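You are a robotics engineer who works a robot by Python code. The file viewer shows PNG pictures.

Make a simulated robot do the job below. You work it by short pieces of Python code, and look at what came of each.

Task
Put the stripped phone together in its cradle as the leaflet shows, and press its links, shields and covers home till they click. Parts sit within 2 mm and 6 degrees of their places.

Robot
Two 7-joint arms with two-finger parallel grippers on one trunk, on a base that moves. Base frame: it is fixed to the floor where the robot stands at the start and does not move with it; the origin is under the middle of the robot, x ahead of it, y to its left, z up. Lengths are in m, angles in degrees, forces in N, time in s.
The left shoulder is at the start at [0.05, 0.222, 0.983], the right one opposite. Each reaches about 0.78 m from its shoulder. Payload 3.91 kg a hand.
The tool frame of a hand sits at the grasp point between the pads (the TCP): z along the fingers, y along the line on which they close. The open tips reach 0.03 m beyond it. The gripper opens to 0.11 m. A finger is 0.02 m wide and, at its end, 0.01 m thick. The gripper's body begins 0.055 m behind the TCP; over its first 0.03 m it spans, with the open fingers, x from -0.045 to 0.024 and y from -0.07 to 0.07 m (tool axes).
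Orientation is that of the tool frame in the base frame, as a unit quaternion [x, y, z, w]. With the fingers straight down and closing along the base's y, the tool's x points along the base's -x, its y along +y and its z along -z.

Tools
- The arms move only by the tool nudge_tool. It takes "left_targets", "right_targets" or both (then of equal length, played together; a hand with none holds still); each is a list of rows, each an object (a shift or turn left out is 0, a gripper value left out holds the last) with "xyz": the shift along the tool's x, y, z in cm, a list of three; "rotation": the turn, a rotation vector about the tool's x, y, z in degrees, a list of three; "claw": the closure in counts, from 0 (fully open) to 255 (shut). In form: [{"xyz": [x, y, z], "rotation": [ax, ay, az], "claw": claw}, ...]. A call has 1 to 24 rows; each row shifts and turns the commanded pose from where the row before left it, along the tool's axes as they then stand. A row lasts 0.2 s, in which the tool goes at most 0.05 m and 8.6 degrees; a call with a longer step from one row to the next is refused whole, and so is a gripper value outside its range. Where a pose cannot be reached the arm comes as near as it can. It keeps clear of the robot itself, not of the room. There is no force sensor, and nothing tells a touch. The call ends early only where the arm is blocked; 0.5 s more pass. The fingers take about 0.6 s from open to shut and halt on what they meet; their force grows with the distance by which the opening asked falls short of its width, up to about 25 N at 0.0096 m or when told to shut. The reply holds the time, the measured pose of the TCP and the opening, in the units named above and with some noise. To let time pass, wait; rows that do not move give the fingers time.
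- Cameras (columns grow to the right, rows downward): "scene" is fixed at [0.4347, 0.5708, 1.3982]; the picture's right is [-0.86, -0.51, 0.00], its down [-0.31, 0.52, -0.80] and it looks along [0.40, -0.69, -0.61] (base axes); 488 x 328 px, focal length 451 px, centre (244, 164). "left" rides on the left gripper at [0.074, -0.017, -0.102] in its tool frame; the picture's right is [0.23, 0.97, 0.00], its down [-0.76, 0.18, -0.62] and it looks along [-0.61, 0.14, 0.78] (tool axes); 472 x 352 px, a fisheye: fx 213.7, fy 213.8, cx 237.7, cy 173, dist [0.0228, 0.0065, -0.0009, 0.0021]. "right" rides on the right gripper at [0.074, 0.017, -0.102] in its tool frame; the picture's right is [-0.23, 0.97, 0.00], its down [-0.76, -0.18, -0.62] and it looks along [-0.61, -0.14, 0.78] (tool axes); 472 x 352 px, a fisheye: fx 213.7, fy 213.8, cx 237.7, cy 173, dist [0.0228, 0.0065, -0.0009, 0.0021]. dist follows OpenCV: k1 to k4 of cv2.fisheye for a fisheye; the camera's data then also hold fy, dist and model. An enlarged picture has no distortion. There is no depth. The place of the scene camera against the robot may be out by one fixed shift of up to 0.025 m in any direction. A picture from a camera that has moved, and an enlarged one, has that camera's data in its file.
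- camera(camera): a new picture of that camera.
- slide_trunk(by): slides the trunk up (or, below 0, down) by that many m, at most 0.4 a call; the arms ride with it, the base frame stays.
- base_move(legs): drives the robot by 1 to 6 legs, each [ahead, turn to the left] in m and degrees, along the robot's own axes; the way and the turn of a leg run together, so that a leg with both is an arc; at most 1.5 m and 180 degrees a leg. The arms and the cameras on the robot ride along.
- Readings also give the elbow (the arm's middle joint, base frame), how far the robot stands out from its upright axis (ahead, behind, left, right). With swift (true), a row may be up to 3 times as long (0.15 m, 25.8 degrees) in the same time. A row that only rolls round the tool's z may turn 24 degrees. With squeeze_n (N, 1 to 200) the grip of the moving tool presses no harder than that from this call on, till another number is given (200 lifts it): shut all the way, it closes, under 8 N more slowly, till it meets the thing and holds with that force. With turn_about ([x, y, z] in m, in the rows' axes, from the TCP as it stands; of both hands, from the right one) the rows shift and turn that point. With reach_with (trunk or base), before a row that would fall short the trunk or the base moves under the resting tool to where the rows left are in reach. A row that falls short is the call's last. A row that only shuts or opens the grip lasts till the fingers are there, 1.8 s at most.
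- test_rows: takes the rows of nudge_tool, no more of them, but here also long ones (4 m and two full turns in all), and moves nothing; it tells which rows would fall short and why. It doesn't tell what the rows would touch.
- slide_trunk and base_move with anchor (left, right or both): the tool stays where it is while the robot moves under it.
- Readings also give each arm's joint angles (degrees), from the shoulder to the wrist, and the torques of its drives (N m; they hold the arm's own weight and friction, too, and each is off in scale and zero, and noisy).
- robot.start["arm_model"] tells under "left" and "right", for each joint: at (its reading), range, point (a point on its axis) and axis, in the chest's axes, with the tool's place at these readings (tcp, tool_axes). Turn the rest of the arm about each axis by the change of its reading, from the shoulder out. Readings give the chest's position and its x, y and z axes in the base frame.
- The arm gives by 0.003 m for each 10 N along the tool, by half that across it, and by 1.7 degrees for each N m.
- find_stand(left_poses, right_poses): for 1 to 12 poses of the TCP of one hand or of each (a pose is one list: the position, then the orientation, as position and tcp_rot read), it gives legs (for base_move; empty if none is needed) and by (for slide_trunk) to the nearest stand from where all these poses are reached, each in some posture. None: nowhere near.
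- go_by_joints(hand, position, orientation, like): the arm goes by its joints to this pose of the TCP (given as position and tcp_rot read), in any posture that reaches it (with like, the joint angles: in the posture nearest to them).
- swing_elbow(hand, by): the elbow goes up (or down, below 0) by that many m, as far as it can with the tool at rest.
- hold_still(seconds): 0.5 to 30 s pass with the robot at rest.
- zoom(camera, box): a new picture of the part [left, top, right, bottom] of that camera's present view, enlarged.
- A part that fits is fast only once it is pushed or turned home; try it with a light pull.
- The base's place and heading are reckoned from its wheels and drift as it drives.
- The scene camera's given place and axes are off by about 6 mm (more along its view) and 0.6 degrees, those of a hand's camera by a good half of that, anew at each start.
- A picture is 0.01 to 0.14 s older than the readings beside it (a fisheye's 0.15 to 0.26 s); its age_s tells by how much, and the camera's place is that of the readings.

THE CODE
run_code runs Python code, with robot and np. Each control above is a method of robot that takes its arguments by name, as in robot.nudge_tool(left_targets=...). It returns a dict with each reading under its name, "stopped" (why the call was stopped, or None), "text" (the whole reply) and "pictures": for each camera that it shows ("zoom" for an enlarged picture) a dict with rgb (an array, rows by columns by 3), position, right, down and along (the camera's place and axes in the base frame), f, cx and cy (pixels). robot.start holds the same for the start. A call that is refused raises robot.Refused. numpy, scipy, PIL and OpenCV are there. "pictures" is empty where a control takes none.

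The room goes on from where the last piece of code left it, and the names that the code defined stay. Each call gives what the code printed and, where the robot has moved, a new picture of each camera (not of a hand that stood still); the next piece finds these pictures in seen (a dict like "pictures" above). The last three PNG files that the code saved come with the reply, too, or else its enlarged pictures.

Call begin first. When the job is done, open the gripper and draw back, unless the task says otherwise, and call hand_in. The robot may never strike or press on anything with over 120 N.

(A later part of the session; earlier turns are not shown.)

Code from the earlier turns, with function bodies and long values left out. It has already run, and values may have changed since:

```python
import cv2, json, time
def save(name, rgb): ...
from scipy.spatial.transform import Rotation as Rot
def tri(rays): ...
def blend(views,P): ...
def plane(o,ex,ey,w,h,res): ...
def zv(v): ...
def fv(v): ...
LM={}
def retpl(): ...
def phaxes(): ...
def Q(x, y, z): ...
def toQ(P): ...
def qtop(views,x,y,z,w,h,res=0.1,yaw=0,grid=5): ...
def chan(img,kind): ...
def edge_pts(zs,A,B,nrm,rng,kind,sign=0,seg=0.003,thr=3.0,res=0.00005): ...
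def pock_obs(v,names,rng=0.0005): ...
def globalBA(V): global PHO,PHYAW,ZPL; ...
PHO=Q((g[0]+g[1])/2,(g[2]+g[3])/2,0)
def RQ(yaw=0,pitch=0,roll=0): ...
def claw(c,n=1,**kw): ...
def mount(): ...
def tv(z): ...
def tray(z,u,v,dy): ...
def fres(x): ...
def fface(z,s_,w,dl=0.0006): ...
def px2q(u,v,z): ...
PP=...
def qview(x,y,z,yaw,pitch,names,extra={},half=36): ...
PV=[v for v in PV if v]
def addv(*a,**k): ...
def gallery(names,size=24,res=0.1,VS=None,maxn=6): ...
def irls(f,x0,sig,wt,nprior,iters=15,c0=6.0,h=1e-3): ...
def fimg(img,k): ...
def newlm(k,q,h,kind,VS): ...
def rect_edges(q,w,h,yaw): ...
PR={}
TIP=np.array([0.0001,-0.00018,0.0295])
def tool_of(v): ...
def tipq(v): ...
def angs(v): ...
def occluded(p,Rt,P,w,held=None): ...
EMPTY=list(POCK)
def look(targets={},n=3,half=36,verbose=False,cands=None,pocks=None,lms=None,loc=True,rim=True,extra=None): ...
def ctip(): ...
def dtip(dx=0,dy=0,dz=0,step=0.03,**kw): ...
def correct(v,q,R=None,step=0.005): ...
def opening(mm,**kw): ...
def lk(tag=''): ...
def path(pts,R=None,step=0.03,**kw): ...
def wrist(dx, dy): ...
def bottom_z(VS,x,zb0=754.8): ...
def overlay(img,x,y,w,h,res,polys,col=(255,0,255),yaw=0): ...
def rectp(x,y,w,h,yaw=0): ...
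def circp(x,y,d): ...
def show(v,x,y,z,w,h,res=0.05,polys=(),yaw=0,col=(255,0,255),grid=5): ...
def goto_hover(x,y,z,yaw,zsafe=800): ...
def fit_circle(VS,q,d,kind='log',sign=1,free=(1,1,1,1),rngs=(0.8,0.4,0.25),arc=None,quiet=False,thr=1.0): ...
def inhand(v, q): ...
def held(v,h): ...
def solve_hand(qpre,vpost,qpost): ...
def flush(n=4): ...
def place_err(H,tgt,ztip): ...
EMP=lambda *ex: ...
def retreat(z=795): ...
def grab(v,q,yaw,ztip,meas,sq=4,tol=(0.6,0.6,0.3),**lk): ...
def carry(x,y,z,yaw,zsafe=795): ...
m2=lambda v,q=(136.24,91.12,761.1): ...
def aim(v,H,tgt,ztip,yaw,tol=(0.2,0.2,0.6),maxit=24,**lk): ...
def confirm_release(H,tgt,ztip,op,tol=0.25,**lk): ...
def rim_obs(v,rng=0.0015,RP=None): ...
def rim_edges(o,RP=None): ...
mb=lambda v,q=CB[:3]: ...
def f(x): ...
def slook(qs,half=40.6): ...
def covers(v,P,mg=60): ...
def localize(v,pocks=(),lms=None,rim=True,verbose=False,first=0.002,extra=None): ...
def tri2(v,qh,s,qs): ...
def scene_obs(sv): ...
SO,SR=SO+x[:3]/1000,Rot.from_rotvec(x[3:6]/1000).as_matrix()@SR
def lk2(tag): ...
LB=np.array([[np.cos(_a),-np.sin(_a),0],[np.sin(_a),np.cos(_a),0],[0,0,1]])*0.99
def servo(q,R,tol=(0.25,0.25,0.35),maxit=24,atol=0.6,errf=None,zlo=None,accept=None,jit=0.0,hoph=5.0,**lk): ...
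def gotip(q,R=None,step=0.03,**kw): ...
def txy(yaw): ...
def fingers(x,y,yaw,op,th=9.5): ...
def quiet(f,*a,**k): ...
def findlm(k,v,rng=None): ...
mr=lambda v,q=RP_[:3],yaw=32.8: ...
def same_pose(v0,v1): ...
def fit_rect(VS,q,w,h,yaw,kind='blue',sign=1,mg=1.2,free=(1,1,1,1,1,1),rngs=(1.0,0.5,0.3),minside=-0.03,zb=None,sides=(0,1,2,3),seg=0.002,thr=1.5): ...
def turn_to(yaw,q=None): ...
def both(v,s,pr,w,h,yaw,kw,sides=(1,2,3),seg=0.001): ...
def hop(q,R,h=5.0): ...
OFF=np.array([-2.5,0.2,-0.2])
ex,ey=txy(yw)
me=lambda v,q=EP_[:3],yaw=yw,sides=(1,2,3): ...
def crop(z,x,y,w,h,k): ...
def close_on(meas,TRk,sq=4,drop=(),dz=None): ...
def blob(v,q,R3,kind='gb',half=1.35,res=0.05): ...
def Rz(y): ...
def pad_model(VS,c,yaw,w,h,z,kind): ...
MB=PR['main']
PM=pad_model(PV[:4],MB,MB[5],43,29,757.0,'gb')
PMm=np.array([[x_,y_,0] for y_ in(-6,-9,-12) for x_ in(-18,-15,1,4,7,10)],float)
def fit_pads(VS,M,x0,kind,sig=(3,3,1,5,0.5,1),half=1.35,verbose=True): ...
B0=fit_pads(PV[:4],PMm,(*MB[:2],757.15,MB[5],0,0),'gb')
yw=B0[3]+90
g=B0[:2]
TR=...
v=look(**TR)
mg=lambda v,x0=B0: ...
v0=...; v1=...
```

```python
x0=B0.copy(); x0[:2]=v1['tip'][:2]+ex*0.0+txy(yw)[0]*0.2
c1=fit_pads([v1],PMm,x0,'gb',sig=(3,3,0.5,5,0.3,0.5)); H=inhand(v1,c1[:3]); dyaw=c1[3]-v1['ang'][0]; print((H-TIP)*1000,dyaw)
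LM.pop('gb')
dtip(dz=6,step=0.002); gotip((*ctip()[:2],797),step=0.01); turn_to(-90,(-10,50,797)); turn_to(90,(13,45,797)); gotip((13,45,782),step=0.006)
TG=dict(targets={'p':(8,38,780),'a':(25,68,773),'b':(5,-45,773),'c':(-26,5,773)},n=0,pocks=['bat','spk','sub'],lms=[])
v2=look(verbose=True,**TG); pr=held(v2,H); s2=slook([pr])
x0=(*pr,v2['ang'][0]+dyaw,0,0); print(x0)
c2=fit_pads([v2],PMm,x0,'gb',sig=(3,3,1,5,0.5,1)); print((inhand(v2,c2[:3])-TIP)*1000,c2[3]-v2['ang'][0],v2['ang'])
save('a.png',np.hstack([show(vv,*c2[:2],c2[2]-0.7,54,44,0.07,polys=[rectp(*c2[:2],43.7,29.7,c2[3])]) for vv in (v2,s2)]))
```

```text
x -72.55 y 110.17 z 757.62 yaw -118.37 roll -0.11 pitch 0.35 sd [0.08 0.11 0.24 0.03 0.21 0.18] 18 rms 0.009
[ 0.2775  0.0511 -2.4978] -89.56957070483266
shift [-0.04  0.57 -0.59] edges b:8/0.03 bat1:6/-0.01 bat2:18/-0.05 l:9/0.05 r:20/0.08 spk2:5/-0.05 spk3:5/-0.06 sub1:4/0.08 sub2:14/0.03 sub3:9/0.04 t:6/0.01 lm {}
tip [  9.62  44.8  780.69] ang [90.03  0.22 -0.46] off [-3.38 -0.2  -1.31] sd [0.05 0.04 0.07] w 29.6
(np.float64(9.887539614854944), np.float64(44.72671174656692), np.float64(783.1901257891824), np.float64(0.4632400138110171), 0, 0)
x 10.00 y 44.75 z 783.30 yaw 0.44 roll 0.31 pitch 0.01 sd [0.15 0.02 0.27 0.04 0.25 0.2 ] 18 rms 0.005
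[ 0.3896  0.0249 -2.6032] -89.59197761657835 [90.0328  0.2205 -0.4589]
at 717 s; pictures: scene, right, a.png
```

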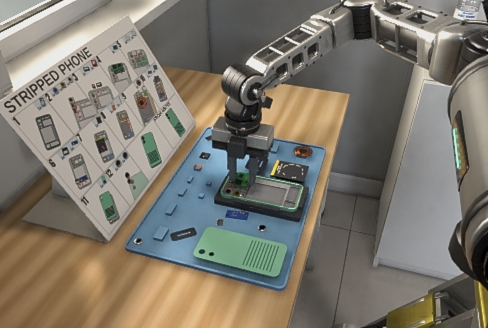

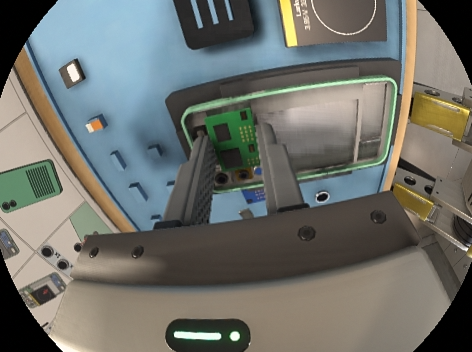

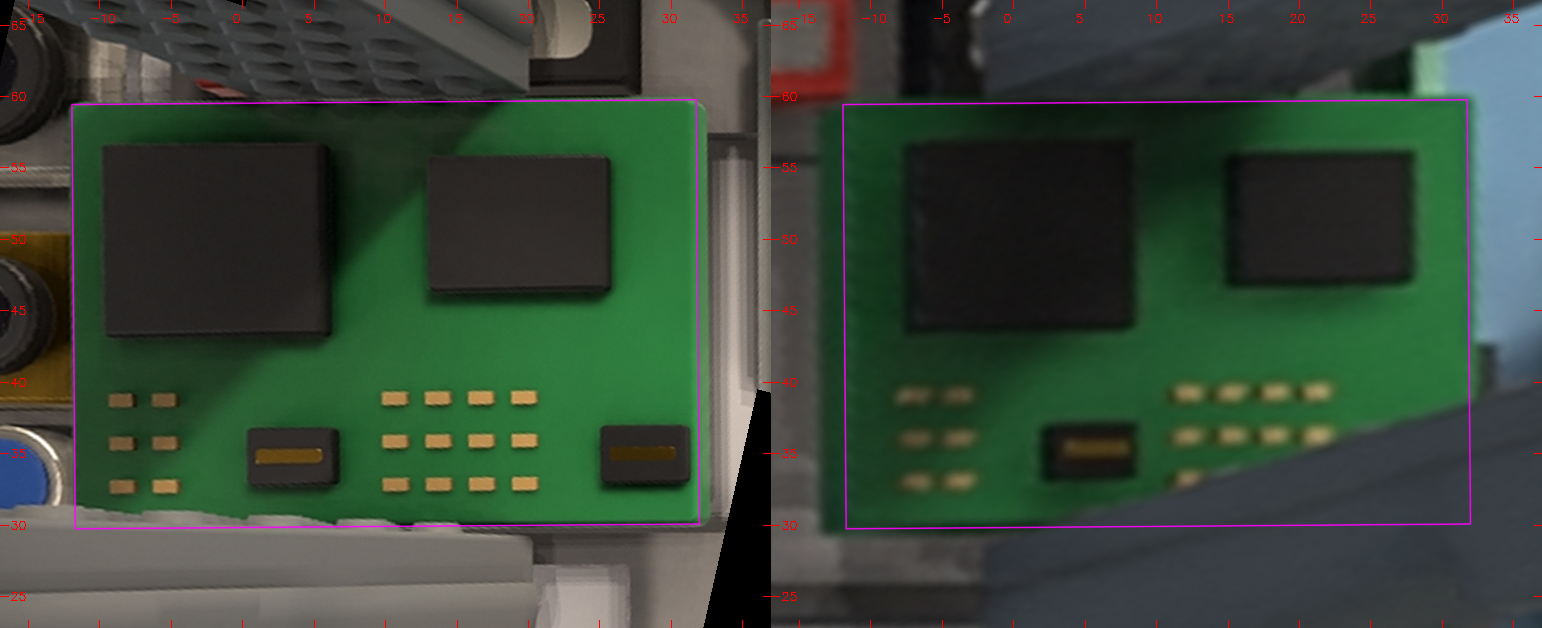

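```python
c3=fit_pads([v2,s2],PMm,c2,'gb',sig=(3,3,1,5,0.5,1)); print((inhand(v2,c3[:3])-TIP)*1000)
H=(inhand(v2,c3[:3])+inhand(v2,c2[:3]))/2; dyaw=c2[3]-v2['ang'][0]
def acc(dyaw,w,h,lim=0.28,yaw0=0):
    def f(v,e,a):
        ey=np.radians(abs((v['ang'][0]+dyaw-yaw0+180)%360-180)); k=np.round(np.linalg.solve(LB,e)); r=e-LB@k
        return abs(r[0])+ey*h/2<=lim and abs(r[1])+ey*w/2<=lim
    return f
TG=dict(targets={'a':(25,68,773),'b':(5,-45,773),'c':(-26,5,773),'d':(25,15,773)},n=0,pocks=['bat','spk','sub'],lms=[])
HOPL=1.2
v=aim(v2,H,(10,44.95),775.0,-dyaw,tol=(0.22,0.2,0.6),jit=0.2,atol=0.7,accept=acc(dyaw,43.7,29.7),maxit=30,**TG); print(v['info'])
```

```text
x 10.12 y 44.75 z 783.53 yaw 0.44 roll 0.46 pitch -0.15 sd [0.01 0.01 0.03 0.03 0.2  0.05] 27 rms 0.039
[ 0.5091  0.0274 -2.8393]
tip [  9.42  45.86 775.63] ang [90.    0.15 -0.34] off [-3.52  0.66 -1.18] sd [0.06 0.04 0.07] w 29.6
tip [  9.87  44.33 774.22] ang [90.03  0.22 -0.44] off [-3.38  0.07 -1.6 ] sd [0.06 0.04 0.07] w 29.6
m2 a 140 tip [  9.98  45.21 775.41] ang [89.49 -0.11  0.24] off [-3.03  0.57 -0.98] sd [0.05 0.03 0.07] w 29.6
m0 a 151 tip [  9.36  45.29 775.68] ang [89.5  -0.12  0.24] off [-3.5   0.73 -0.58] sd [0.05 0.03 0.07] w 29.6
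m1 a  71 tip [  9.44  44.9  775.5 ] ang [89.53 -0.11  0.26] off [-3.47  0.42 -0.59] sd [0.05 0.04 0.07] w 29.6
  ok after 4 e [-0.11 -0.07  0.5 ] a [-0.05 -0.28  0.06]
shift [-0.85 -0.7   0.87] edges b:11/0.02 bat1:6/-0.00 bat2:18/-0.01 l:10/0.06 r:35/0.01 spk2:5/-0.08 spk3:5/-0.03 sub1:5/-0.06 sub2:14/0.01 sub3:9/0.06 t:6/0.01 lm {}
at 728 s; pictures: scene, right, 2762_zoom.png, 2763_zoom.png, 2764_zoom.png
```

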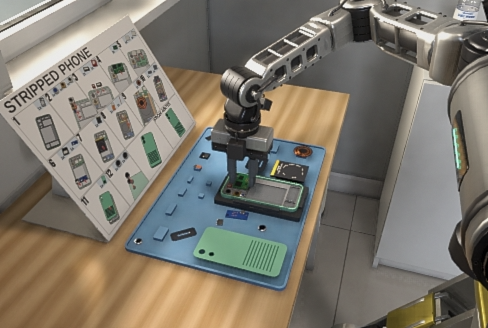

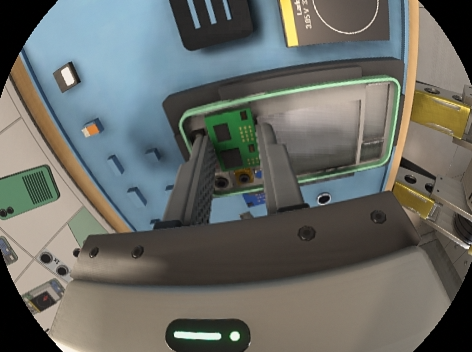

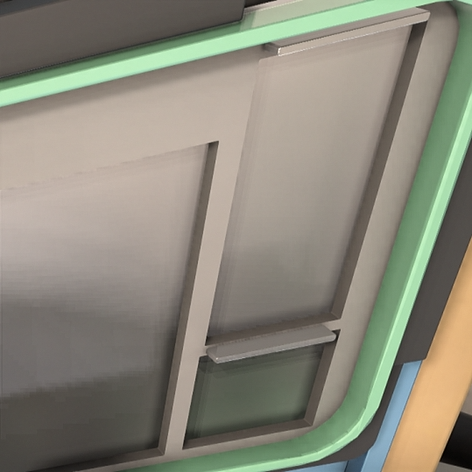

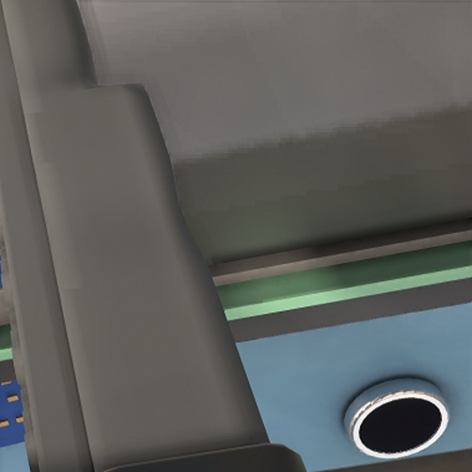

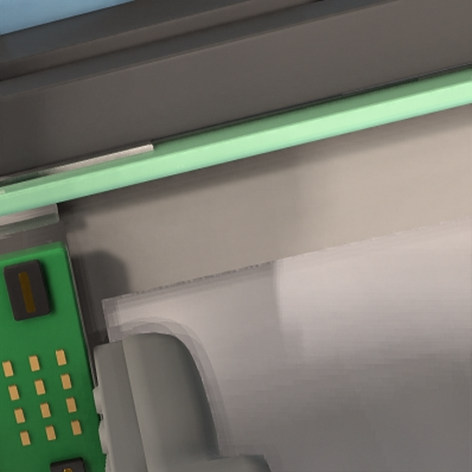

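```python
TG['targets']=dict(TG['targets'],p=(8,40,777))
v=look(**TG); pr=held(v,H); c=fit_pads([v],PMm,(*pr,v['ang'][0]+dyaw,0,0),'gb',sig=(3,3,1e-3,5,0.5,0.5))
if abs(c[0]-10)<0.25 and abs(c[1]-44.95)<0.25:
    opening(33.5); v=look(**TG); s2=slook([(10,45,772)])
    c=fit_pads([v,s2],PMm,(10,45,771.95,0,0,0),'gb',sig=(3,3,2,5,3,3))
    save('a.png',np.hstack([show(vv,10,45,771.2,54,44,0.07,polys=[rectp(10,45,44.5,30.5)]) for vv in (v,s2)]))
```

```text
tip [  9.36  44.86 775.47] ang [89.53 -0.11  0.27] off [-3.55  0.39 -0.62] sd [0.05 0.04 0.07] w 29.6
x 9.76 y 44.83 z 778.19 yaw -0.11 roll -0.17 pitch 0.47 sd [0.02 0.01 0.   0.03 0.24 0.06] 18 rms 0.005
tip [  9.4   44.63 775.55] ang [89.58 -0.14  0.32] off [-3.51  0.15 -0.53] sd [0.05 0.04 0.07] w 34.3
x 9.99 y 45.24 z 771.71 yaw -0.02 roll 0.13 pitch -0.04 sd [0.01 0.01 0.03 0.03 0.18 0.04] 33 rms 0.039
at 730 s; pictures: scene, right, a.png
```

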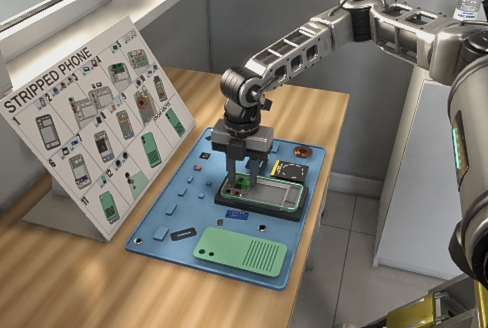

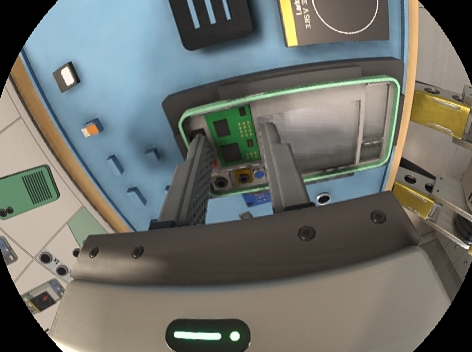

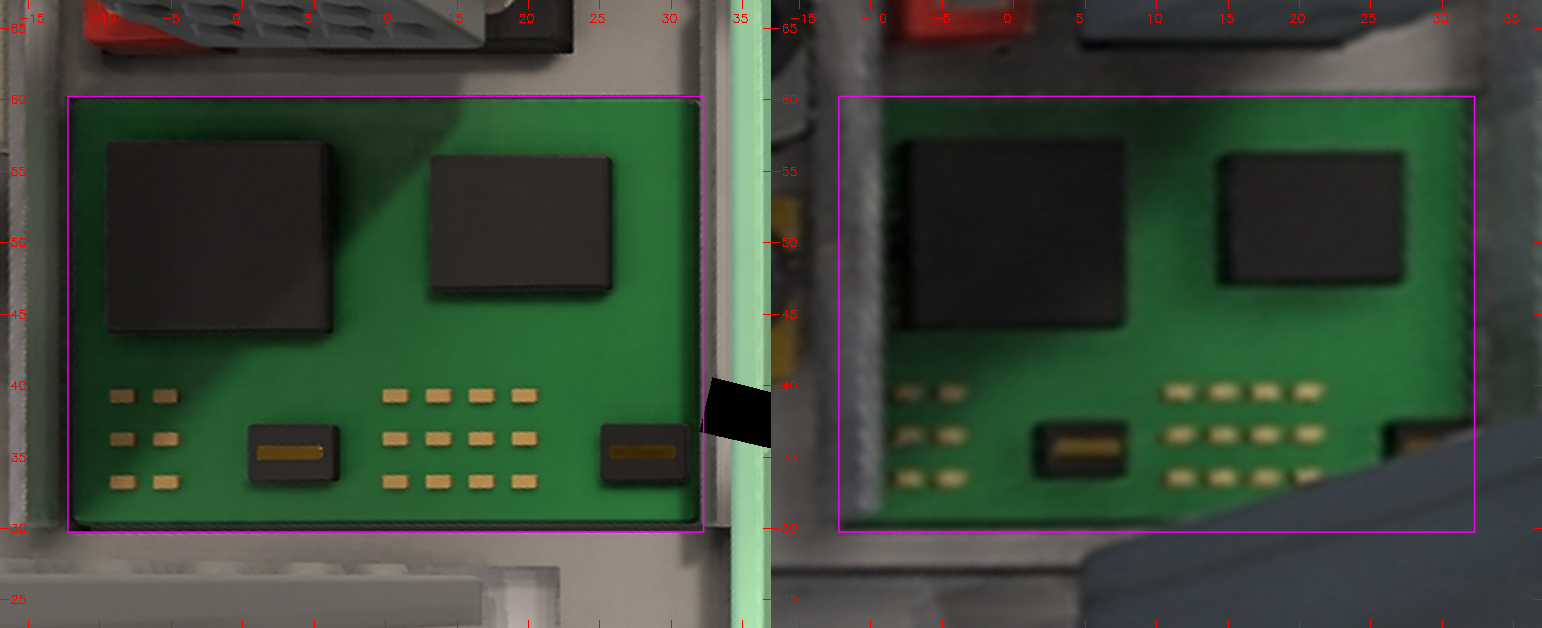

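```python
EMPTY.remove('main'); BP=c.copy(); vB=v
retreat(795)
def onb(bx,by,B=B0): return B[:2]+Rz(B[3])[:2,:2]@[bx,by]
def tob(q,B=B0): return np.r_[Rz(B[3])[:2,:2].T@(q[:2]-B[:2]),q[2]-B[2]]
for nm,(bx,by,w,h) in dict(big=(-11,5,15,13),small=(10,6,12,9),ca=(-6,-10,6,4),cb=(19,-10,6,4)).items():
    x=fit_rect(PV[:4]+[v0],(*onb(bx,by),757.7),w,h,B0[3],kind='green',sign=1,mg=0.7,seg=0.0015,rngs=(0.7,0.4,0.3)); print(nm,np.round(tob(x),2))
opening(17)
S2=PR['sh2']; yw=S2[5]+90
gotip((-94,57,795),RQ(yw)); gotip((-91,57,768),step=0.01)
TR=dict(targets={'p':(*S2[:2],756.5),'t':(-25,65,776),'b':(-65,35,757),'c':(-28,10,773)},n=0,pocks=['bat'],lms=['bb'])
v=look(verbose=True,**TR)
PP['sh2']=S2[:3]
S2=fit_rect(PV+[v],S2[:3],*S2[3:],mg=1.0)
save('a.png',np.hstack([show(vv,*S2[:3],24,24,polys=[rectp(*S2[:2],*S2[3:])],yaw=S2[5]) for vv in (v,PV[2],PV[3])]))
```

```text
x -61.32 y 117.35 z 757.94 w 15.28 h 13.36 yaw -118.74 sd [0.03 0.03 0.08 0.1  0.07 0.28] n [28  7 18 36] med 0.024
big [-11.01   5.01   0.78]
x -70.53 y 98.48 z 757.90 w 12.29 h 9.39 yaw -118.80 sd [0.03 0.04 0.09 0.11 0.07 0.42] n [20  5 14 28] med 0.022
small [9.97 6.01 0.75]
x -76.87 y 120.18 z 757.68 w 5.95 h 4.00 yaw -118.51 sd [0.06 0.09 0.18 0.22 0.15 1.87] n [4 1 6 9] med 0.018
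ca [-6.01 -9.98  0.52]
x -88.67 y 98.67 z 757.66 w 6.03 h 4.01 yaw -118.72 sd [0.25 0.44 0.18 0.99 0.15 1.83] n [4 0 6 9] med 0.012
cb [18.52 -9.99  0.5 ]
shift [-0.71  0.37  0.  ] edges bat3:9/0.05 l:26/-0.04 t:6/0.06 lm {'bb': 0.08}
tip [-94.28  57.39 767.75] ang [104.02  -0.04  -0.4 ] off [-3.28  0.39 -0.25] sd [0.09 0.07 0.22] w 17.0
x -94.26 y 57.03 z 756.34 w 15.24 h 12.11 yaw 14.17 sd [0.04 0.04 0.17 0.21 0.15 0.4 ] n [10 16 12 18] med 0.034
at 736 s; pictures: scene, right, a.png
```

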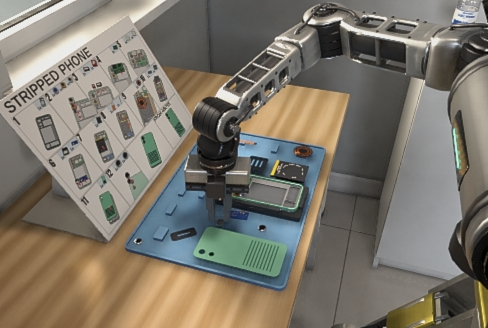

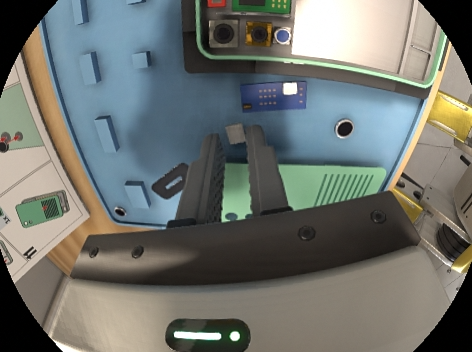

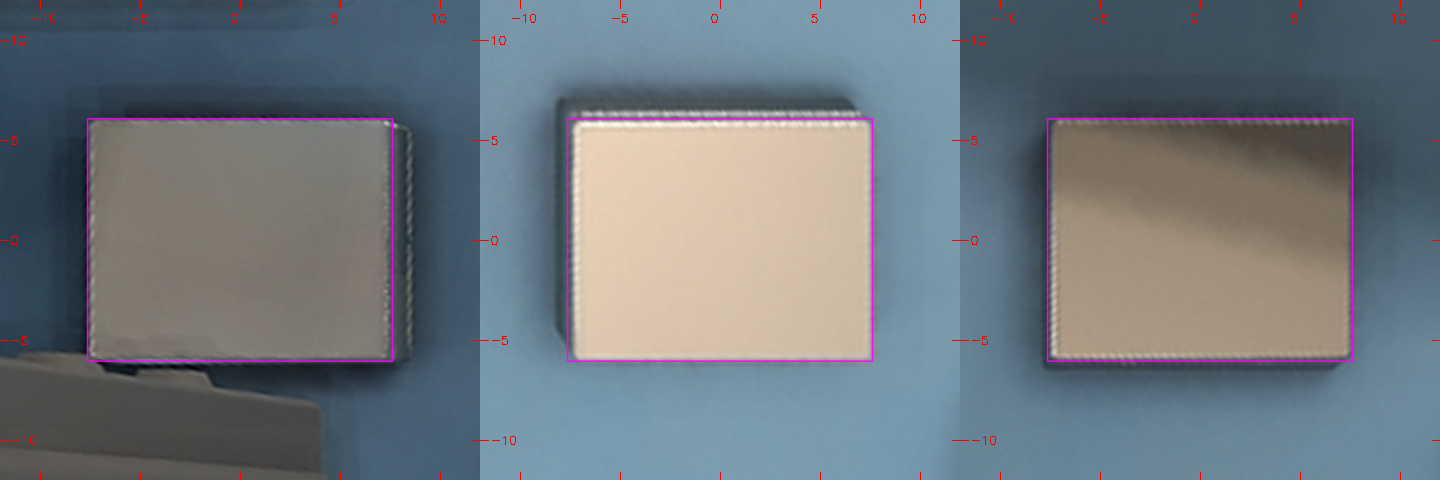

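```python
S2=np.array([-94.26,57.0,756.6,15.0,12.0,14.17]); g=S2[:2]
TR=dict(targets={'p':(*S2[:2],756.5),'t':(-25,65,776),'b':(-65,35,757),'r':(-85,-25,758)},n=0,pocks=['bat'],lms=['bb','ring1'])
HOPL=0.7
gotip(v['ctip']+[g[0],g[1],759.1]-v['tip'],step=0.003)
v=servo((*g,759.1),RQ(yw),tol=(0.5,0.5,0.3),**TR); print(v['info'])
dtip(dz=-4.0,step=0.001); flush(2); v=look(**TR)
save('a.png',show(v,*S2[:3],24,24,polys=[rectp(*S2[:2],*S2[3:])],yaw=yw))
```

```text
tip [-94.09  57.67 759.11] ang [103.93   0.03  -0.39] off [-3.11  1.06 -0.24] sd [0.07 0.06 0.18] w 17.0
tip [-93.6   56.11 759.32] ang [103.95  -0.06  -0.48] off [-2.93  0.44 -0.03] sd [0.07 0.06 0.17] w 17.0
tip [-93.84  56.89 758.67] ang [103.93  -0.08  -0.39] off [-2.87  0.28 -0.67] sd [0.07 0.06 0.17] w 17.0
m2 a 200 tip [-94.18  57.55 758.81] ang [104.41   0.11   0.08] off [-2.89  1.14 -0.6 ] sd [0.07 0.07 0.17] w 17.0
tip [-94.02  56.57 758.71] ang [104.46  -0.08   0.06] off [-3.04  1.11 -0.7 ] sd [0.07 0.06 0.17] w 17.0
m1 a 152 tip [-94.15  56.54 758.99] ang [104.45  -0.09   0.06] off [-2.85  0.34 -0.56] sd [0.07 0.06 0.17] w 17.0
  ok after 5 e [ 0.11 -0.46 -0.11] a [-0.05 -0.09 -0.23]
shift [-0.56 -1.25  0.59] edges l:8/-0.10 t:6/0.02 lm {'bb': 0.12, 'ring1': 0.03}
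tip [-94.1   56.47 755.1 ] ang [104.42  -0.02   0.21] off [-2.81  0.27 -0.45] sd [0.07 0.06 0.17] w 17.0
at 750 s; pictures: scene, right, a.png
```

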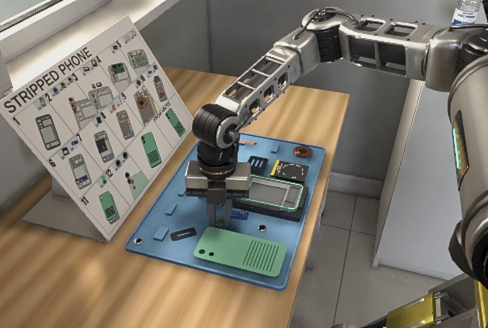

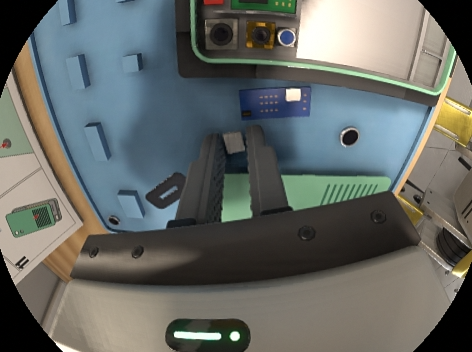

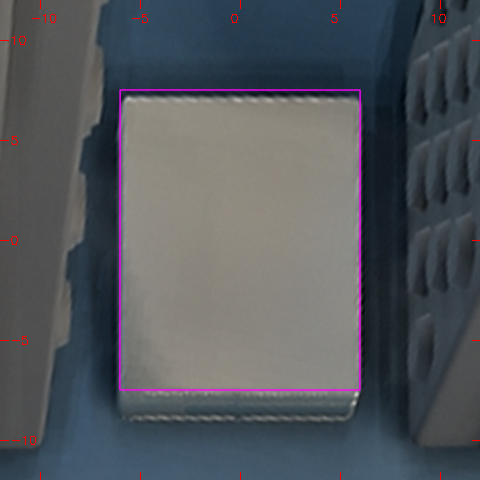

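```python
def ms(v,q=S2[:3],w=12,h=14.7,yaw=None):
    return fit_rect([v],q,w,h,v['ang'][0] if yaw is None else yaw,kind='blue',sign=1,mg=2,free=(1,1,0,0,0,0),minside=-9,rngs=(1.2,0.5,0.3),sides=(3,),seg=0.0015)
v0,v1,c0,c1,H=close_on(ms,TR)
save('a.png',np.hstack([show(vv,*S2[:3],24,24,polys=[rectp(*S2[:2],*S2[3:])],yaw=yw) for vv in (v0,v1)]))
H[1]=TIP[1]+0.00003
dtip(dz=6,step=0.002); gotip((*ctip()[:2],797),step=0.01); turn_to(90,(23,51,797)); gotip((23,51,782),step=0.006)
TG=dict(targets={'p':(14,42,775),'a':(25,68,773),'b':(5,-45,773),'c':(-26,5,773)},n=0,pocks=['bat','spk','sub'],lms=[])
v2=look(verbose=True,**TG); pr=held(v2,H); print(pr); s2=slook([pr])
save('b.png',np.hstack([show(vv,*pr,24,24,polys=[rectp(*pr[:2],15,12,v2['ang'][0]-90)]) for vv in (v2,s2)]))
```

```text
tip [-94.1   56.53 755.11] ang [104.41  -0.03   0.21] off [-2.8   0.33 -0.44] sd [0.07 0.06 0.16] w 17.0
x -94.14 y 57.03 z 756.60 w 12.00 h 14.70 yaw 104.41 sd [0.75 2.91 0.   0.   0.   0.  ] n [0 0 0 5] med 0.007
width 0.012
tip [-94.11  56.53 755.17] ang [104.41  -0.03   0.2 ] off [-2.82  0.34 -0.38] sd [0.07 0.06 0.17] w 12.0
hand moved [-0.02 -0.01  0.05]
x -95.15 y 56.77 z 756.60 w 12.00 h 14.70 yaw 104.41 sd [0.76 2.91 0.   0.   0.   0.  ] n [0 0 0 3] med 0.168
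H [ 0.1039 -0.224  -3.225 ] direct [-0.9386 -0.4877 -1.4282]
shift [-0.62  0.28  0.08] edges b:12/0.08 bat1:1/0.11 bat2:18/-0.04 bat3:13/-0.03 l:17/-0.00 r:30/0.09 spk2:5/-0.03 spk3:5/-0.04 sub1:5/-0.21 sub2:14/0.03 sub3:12/0.05 t:6/0.01 lm {}
tip [ 19.59  50.75 781.95] ang [89.71  0.03 -0.29] off [-3.41 -0.25 -0.05] sd [0.06 0.03 0.07] w 12.0
[ 19.6919  50.704  785.1776]
at 758 s; pictures: scene, right, a.png, b.png
```

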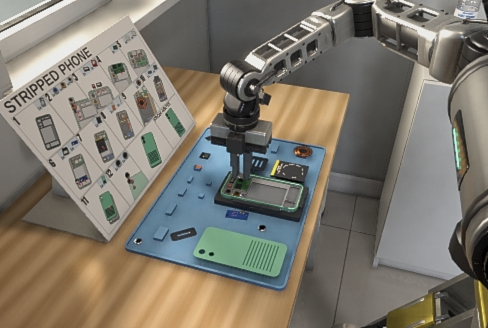

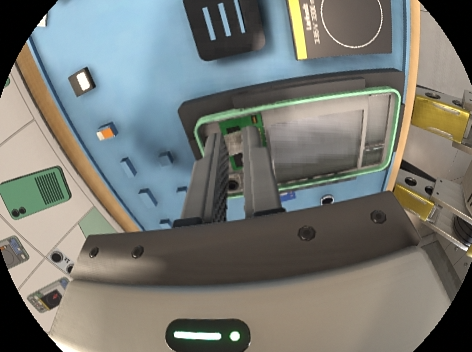

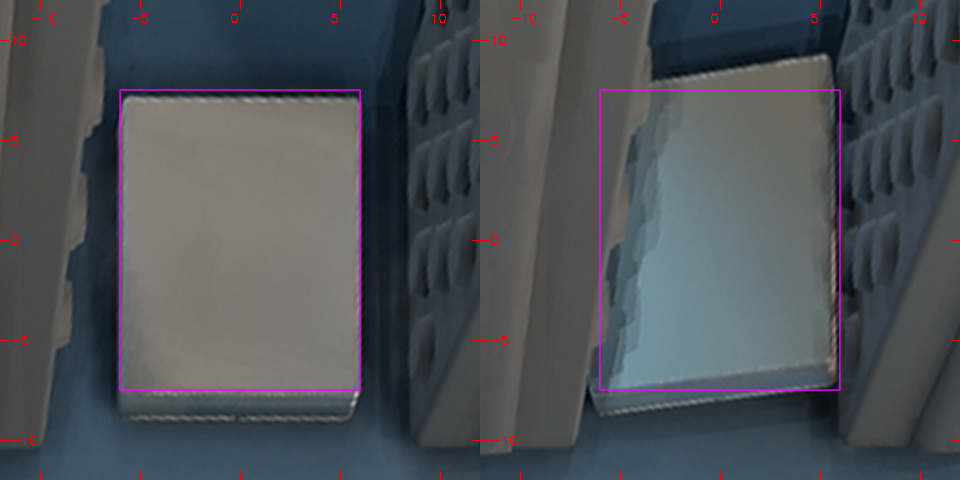

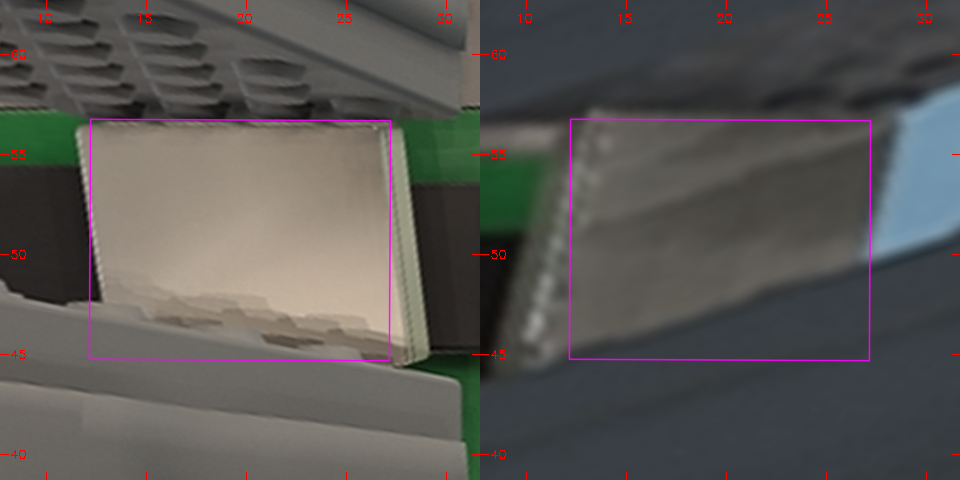

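```python
dtip(dz=14,step=0.007); turn_to(0,(48,115,797)); gotip((48,115,764),step=0.01)
TM=dict(targets={'p':None,'t':(22,68,776),'t2':(-22,60,776),'l':(45,160,762)},n=0,pocks=[],lms=['link'])
v=look(verbose=True,**TM)
gotip(v['ctip']+[45,115,755.9]-v['tip'],step=0.002); flush(2); v=look(**TM)
opening(16); v=look(**TM)
x=fit_rect([v],(*v['tip'][:2],756.6),12,14.7,0,kind='blue',sign=1,mg=2,free=(1,1,0,0,0,1),minside=-9,rngs=(1.5,0.6,0.3),sides=(1,3),seg=0.0015)
save('a.png',show(v,*x[:3],24,24,polys=[rectp(*x[:2],*x[3:])]))
```

```text
shift [ 0.91 -0.62 -0.55] edges l:8/-0.03 r:4/0.00 t:12/-0.01 lm {}
tip [ 44.49 115.53 762.27] ang [-0.34 -0.23  0.22] off [-3.51  0.53 -1.73] sd [0.08 0.08 0.17] w 12.0
tip [ 44.53 115.5  756.54] ang [-0.35 -0.3   0.13] off [-3.97  1.03 -1.08] sd [0.11 0.09 0.2 ] w 12.0
tip [ 44.45 115.52 756.39] ang [ 0.21 -0.24  0.18] off [-4.05  1.05 -1.24] sd [0.11 0.09 0.2 ] w 15.6
x 44.96 y 115.53 z 756.60 w 12.00 h 14.70 yaw 0.24 sd [0.06 0.07 0.   0.   0.   0.98] n [0 7 0 5] med 0.002
at 776 s; pictures: scene, right, a.png
```

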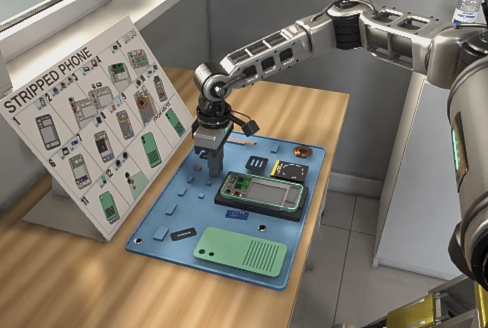

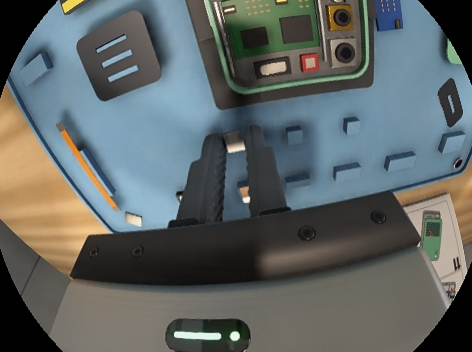

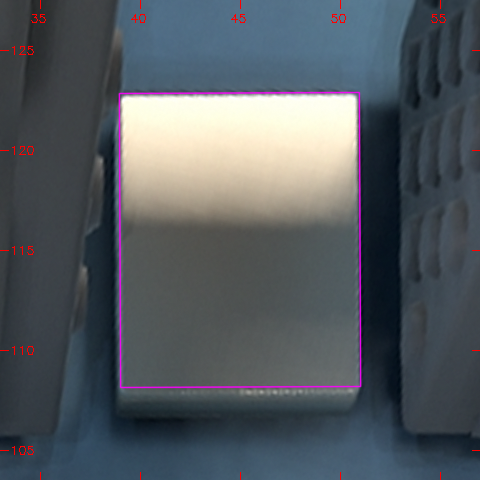

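```python
_findlm3=findlm
def findlm(k,v,rng=None):
    L=LM[k]
    if 'pads' not in L: return _findlm3(k,v,rng)
    M,x0,kind=L['pads']
    if not covers(v,L['P'],30): return None
    x,s=quiet(fit_pads,[v],M,x0,kind,sig=(3,3,1e-4,1e-4,1e-4,1e-4))
    if 'few' in s or float(s.split()[-1])>0.06: return None
    P=L['P']+Q(*x[:3])-Q(*x0[:3]); dd=v['R'].T@(P-v['o']); return dd/np.linalg.norm(dd),0.99
def padlm(k,M,x0,kind): LM[k]=dict(P=Q(*(x0[:3]+Rz(x0[3])@M.mean(0))),pads=(M,np.array(x0),kind))
TM=dict(targets={'p':None,'t':(22,68,776),'t2':(-22,60,776),'l':(45,160,762),'pd':(10,36,772),'sp':(94,158,759)},n=0,pocks=['bat'],lms=['link','spk'])
v=look(verbose=True,**TM)
BP=fit_pads([v,vB],PMm,BP,'gb',sig=(3,3,2,5,0.2,0.2))
padlm('mb',PMm[PMm[:,0]>0],BP,'gb'); TM['lms']=['link','spk','mb']
v=look(verbose=True,**TM)
ms=lambda v,q,w=12,h=14.7,yaw=None,sides=(1,3): fit_rect([v],q,w,h,v['ang'][0] if yaw is None else yaw,kind='blue',sign=1,mg=2,free=(1,1,0,0,0,1),minside=-9,rngs=(1.2,0.5,0.3),sides=sides,seg=0.0015)
x=ms(v,x[:3])
```

```text
shift [-0.29  0.69  0.47] edges l:8/0.02 r:1/-0.00 t:9/-0.00 lm {}
tip [ 44.43 115.53 756.4 ] ang [ 0.21 -0.24  0.18] off [-4.08  1.06 -1.23] sd [0.11 0.09 0.19] w 15.6
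x 10.10 y 45.19 z 771.94 yaw 0.06 roll 0.13 pitch -0.19 sd [0.01 0.01 0.03 0.03 0.16 0.06] 35 rms 0.039
shift [-0.25  0.7   0.45] edges l:8/0.03 r:1/-0.01 t:10/0.01 lm {'mb': 0.04}
tip [ 44.42 115.56 756.37] ang [ 0.21 -0.24  0.18] off [-4.08  1.09 -1.26] sd [0.1  0.07 0.17] w 15.6
x 44.95 y 115.53 z 756.60 w 12.00 h 14.70 yaw 0.22 sd [0.06 0.07 0.   0.   0.   0.98] n [0 7 0 5] med 0.003
at 777 s; pictures: scene, 2925_zoom.png, 2926_zoom.png, 2927_zoom.png
```

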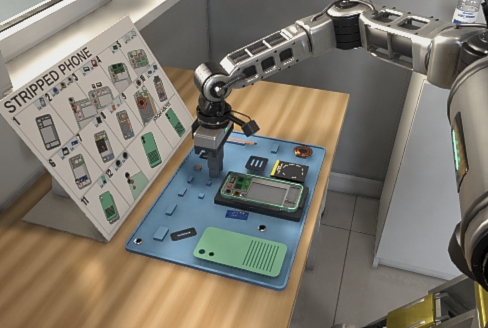

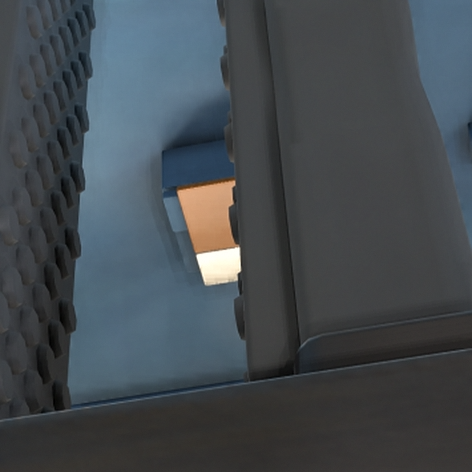

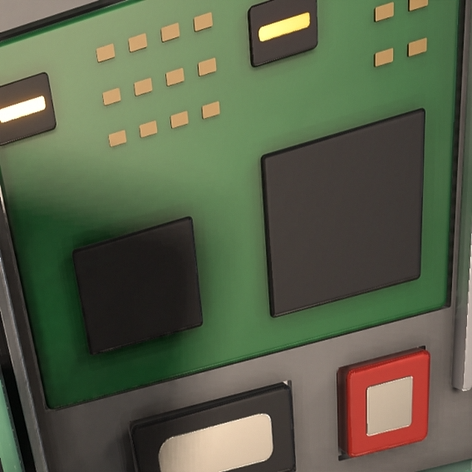

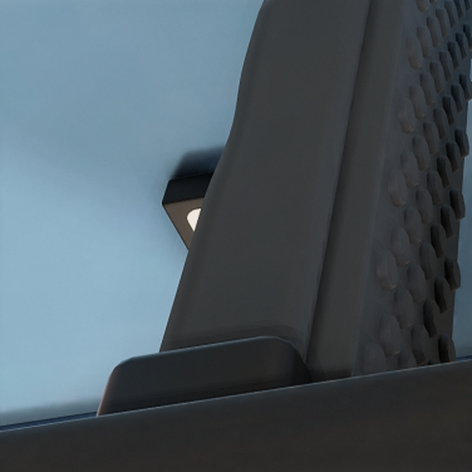

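```python
TM=dict(targets={'p':None,'t':(15,58,774),'t2':(-25,55,776),'cv':(97,45,762)},n=0,pocks=['bat'],lms=['mb'])
S2=x.copy(); HOPL=0.7
gotip(v['ctip']+[S2[0],S2[1],757.7]-v['tip'],step=0.002)
v=servo((*S2[:2],757.7),RQ(0.2),tol=(0.2,0.8,0.25),**TM)
dtip(dz=-3.0,step=0.001); flush(2)
m_=lambda v:ms(v,S2[:3])
v0,v1,c0,c1,H=close_on(m_,TM,sq=2)
save('a.png',np.hstack([show(vv,*S2[:3],24,24,polys=[rectp(*S2[:2],*S2[3:])]) for vv in (v0,v1)]))
```

```text
tip [ 44.51 115.47 757.78] ang [ 0.17 -0.18  0.23] off [-4.52  1.03 -1.17] sd [0.32 0.19 0.5 ] w 15.6
m0 a  59 tip [ 45.61 115.82 757.13] ang [ 0.19 -0.03 -0.25] off [-3.86  1.32 -1.74] sd [0.32 0.18 0.5 ] w 15.6
m2 a 199 tip [ 45.65 114.57 758.24] ang [ 0.25 -0.05 -0.2 ] off [-3.5   0.22 -0.92] sd [0.32 0.18 0.5 ] w 15.6
m0 a 259 tip [ 44.65 115.61 758.35] ang [ 0.22 -0.09 -0.26] off [-4.27  0.94 -0.63] sd [0.32 0.2  0.5 ] w 15.6
m1 a 347 tip [ 46.03 115.23 757.6 ] ang [ 0.18 -0.06 -0.25] off [-2.96  0.58 -1.22] sd [0.32 0.19 0.5 ] w 15.6
tip [ 44.67 115.83 757.61] ang [ 0.22 -0.09 -0.21] off [-3.07  0.54 -1.2 ] sd [0.32 0.18 0.5 ] w 15.6
m1 a 289 tip [ 45.38 115.88 757.48] ang [0.25 0.06 0.23] off [-3.27  1.12 -1.37] sd [0.32 0.2  0.5 ] w 15.6
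m0 a 326 tip [ 44.67 115.45 757.89] ang [0.24 0.08 0.27] off [-3.92  0.74 -0.99] sd [0.32 0.18 0.5 ] w 15.6
m2 a 321 tip [ 44.66 115.84 757.54] ang [0.23 0.08 0.27] off [-3.96  1.12 -1.31] sd [0.32 0.18 0.5 ] w 15.6
m1 a 281 tip [ 44.69 115.7  757.63] ang [0.24 0.09 0.27] off [-3.97  1.01 -1.24] sd [0.32 0.18 0.5 ] w 15.6
m2 a 191 tip [ 44.84 115.72 758.1 ] ang [0.23 0.08 0.26] off [-3.85  1.05 -0.78] sd [0.32 0.18 0.5 ] w 15.6
m1 a 280 tip [ 44.38 116.15 758.42] ang [0.27 0.14 0.26] off [-4.24  1.48 -0.42] sd [0.32 0.17 0.5 ] w 15.6
m2 a 285 tip [ 44.05 115.91 757.45] ang [ 0.16 -0.07 -0.35] off [-4.61  1.26 -1.26] sd [0.32 0.18 0.5 ] w 15.6
m2 a 269 tip [ 44.76 115.05 758.46] ang [ 0.15 -0.06 -0.18] off [-4.01  0.51 -0.28] sd [0.32 0.2  0.5 ] w 15.6
tip [ 45.21 114.81 757.69] ang [ 0.12  0.07 -0.32] off [-3.56  0.27 -0.07] sd [0.32 0.18 0.5 ] w 15.6
tip [ 44.57 115.93 757.25] ang [ 0.1  -0.05 -0.25] off [-3.89  0.44 -0.5 ] sd [0.32 0.18 0.5 ] w 15.6
m1 a 268 tip [ 44.41 114.84 757.54] ang [ 0.22 -0.02 -0.27] off [-4.47  0.21 -0.99] sd [0.32 0.19 0.5 ] w 15.6
m1 a 258 tip [ 45.12 114.76 757.98] ang [ 0.22 -0.14 -0.2 ] off [-3.88  0.04 -0.5 ] sd [0.32 0.19 0.5 ] w 15.6
m2 a 319 tip [ 45.08 116.25 758.26] ang [ 0.27 -0.11 -0.16] off [-3.92  1.46 -0.17] sd [0.32 0.2  0.5 ] w 15.6
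m2 a 313 tip [ 44.83 116.06 757.52] ang [ 0.27 -0.1  -0.27] off [-4.17  1.31 -0.8 ] sd [0.32 0.18 0.5 ] w 15.6
  ok after 19 e [-0.13  0.53 -0.18] a [ 0.25  0.16 -0.07]
tip [ 44.79 115.62 754.97] ang [ 0.2  -0.11 -0.34] off [-4.2   0.87 -0.35] sd [0.32 0.19 0.5 ] w 15.6
x 44.70 y 115.55 z 756.60 w 12.00 h 14.70 yaw 0.23 sd [0.06 0.07 0.   0.   0.   0.98] n [0 7 0 5] med 0.003
width 0.0119
tip [ 45.14 114.66 755.49] ang [0.34 0.02 0.15] off [-3.85 -0.1   0.17] sd [0.33 0.18 0.49] w 11.9
hand moved [ 0.37 -0.96  0.52]
x 45.18 y 115.70 z 756.60 w 12.00 h 14.70 yaw 0.45 sd [0.06 0.07 0.   0.   0.   0.98] n [0 7 0 5] med 0.007
H [-0.8955  0.0046 -1.3576] direct [-1.0362 -0.0301 -1.1149]
at 826 s; pictures: scene, right, a.png
```

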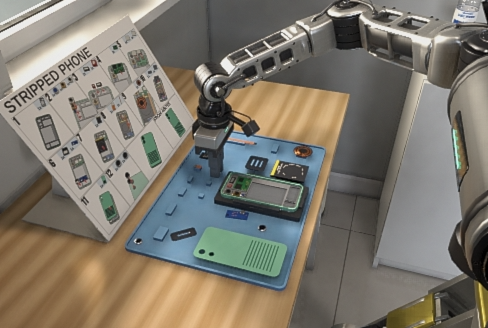

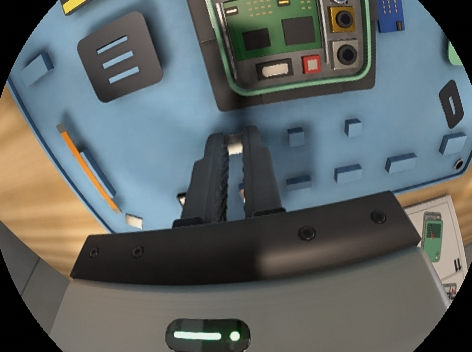

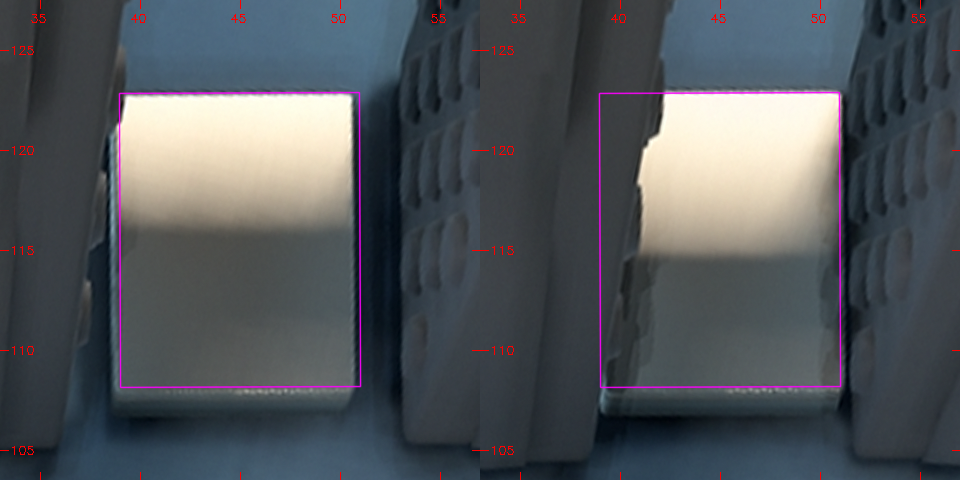

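```python
s0=slook([(10,45,772)]); xs=fit_pads([s0],PMm,BP,'gb',sig=(3,3,1e-4,1e-4,1e-4,1e-4)); d=Q(*BP[:3])-Q(*xs[:3]); print(toQ(PHO+d)); SO=SO+d
dtip(dz=6,step=0.002); gotip((*ctip()[:2],797),step=0.01); turn_to(-90,(20,30,797)); turn_to(108,(14,10,797)); gotip((14,10,781),step=0.006)
TG=dict(targets={'p':None,'a':(20,55,773),'b':(5,-50,773),'c':(-26,40,773)},n=0,pocks=['bat','spk','sub'],lms=['mb'])
v2=look(verbose=True,**TG); pr=held(v2,H); print(pr); s2=slook([pr])
save('a.png',np.hstack([show(vv,*pr,24,24,0.04,polys=[rectp(*pr[:2],15,12,v2['ang'][0]-90)],yaw=v2['ang'][0]-90,grid=2) for vv in (v2,s2)]))
```

```text
few
[0. 0. 0.]
shift [-0.02  0.46 -0.18] edges b:11/0.03 bat1:9/0.03 bat2:18/-0.02 l:7/-0.02 r:17/-0.02 spk2:4/-0.04 spk3:5/-0.01 sub1:4/-0.08 sub2:13/0.01 sub3:8/0.05 t:11/0.05 lm {'mb': 0.05}
tip [  9.88  11.11 780.19] ang [108.11   0.05  -0.37] off [-4.12  1.11 -0.81] sd [0.04 0.04 0.06] w 11.9
[  9.0303  10.8179 781.5435]
at 841 s; pictures: scene, right, a.png
```

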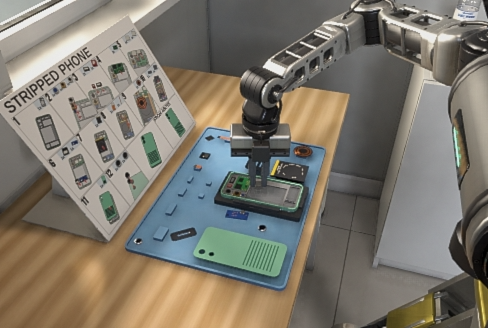

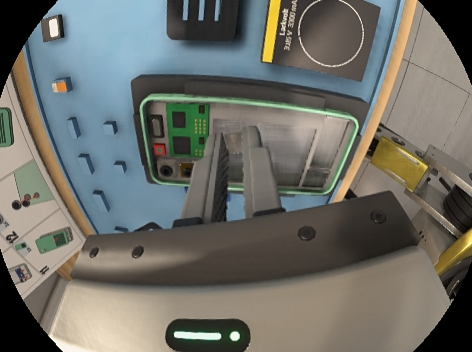

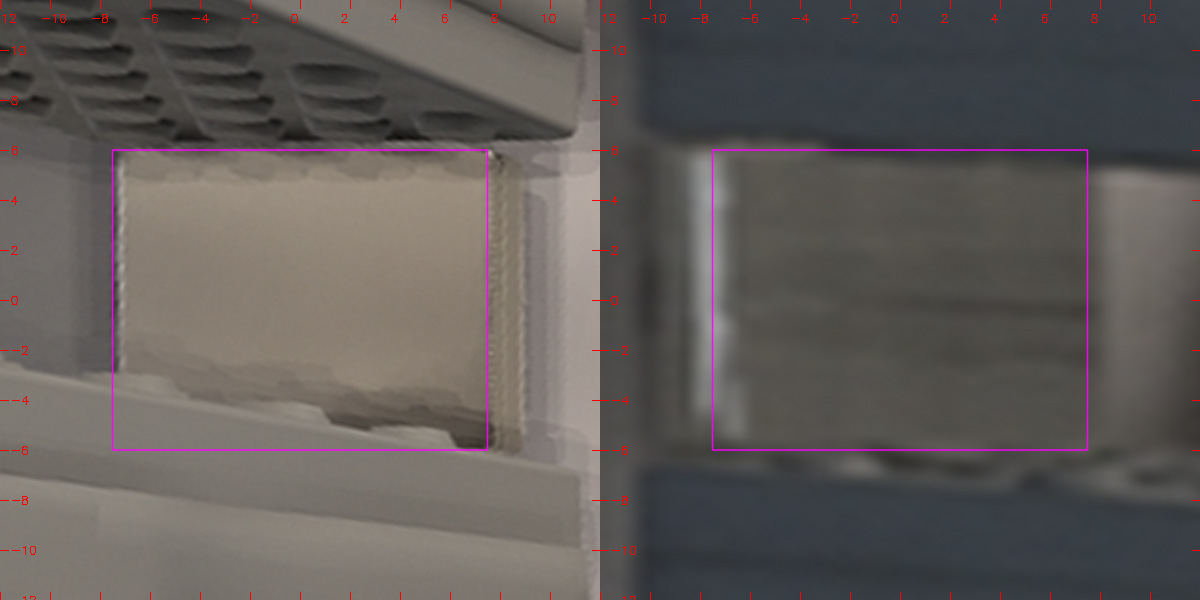

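```python
import inspect
print(H,TIP,TG,HOPL)
print(v2['tip'],v2['ang'],ctip())
```

```text
[-0.0008 -0.0002  0.0281] [ 0.0001 -0.0002  0.0295] {'targets': {'p': None, 'a': (20, 55, 773), 'b': (5, -50, 773), 'c': (-26, 40, 773)}, 'n': 0, 'pocks': ['bat', 'spk', 'sub'], 'lms': ['mb']} 0.7
[  9.8784  11.1091 780.1868] [108.1095   0.0506  -0.3676] [ 14.  10. 781.]
at 841 s; pictures: none, as the robot has not moved
```

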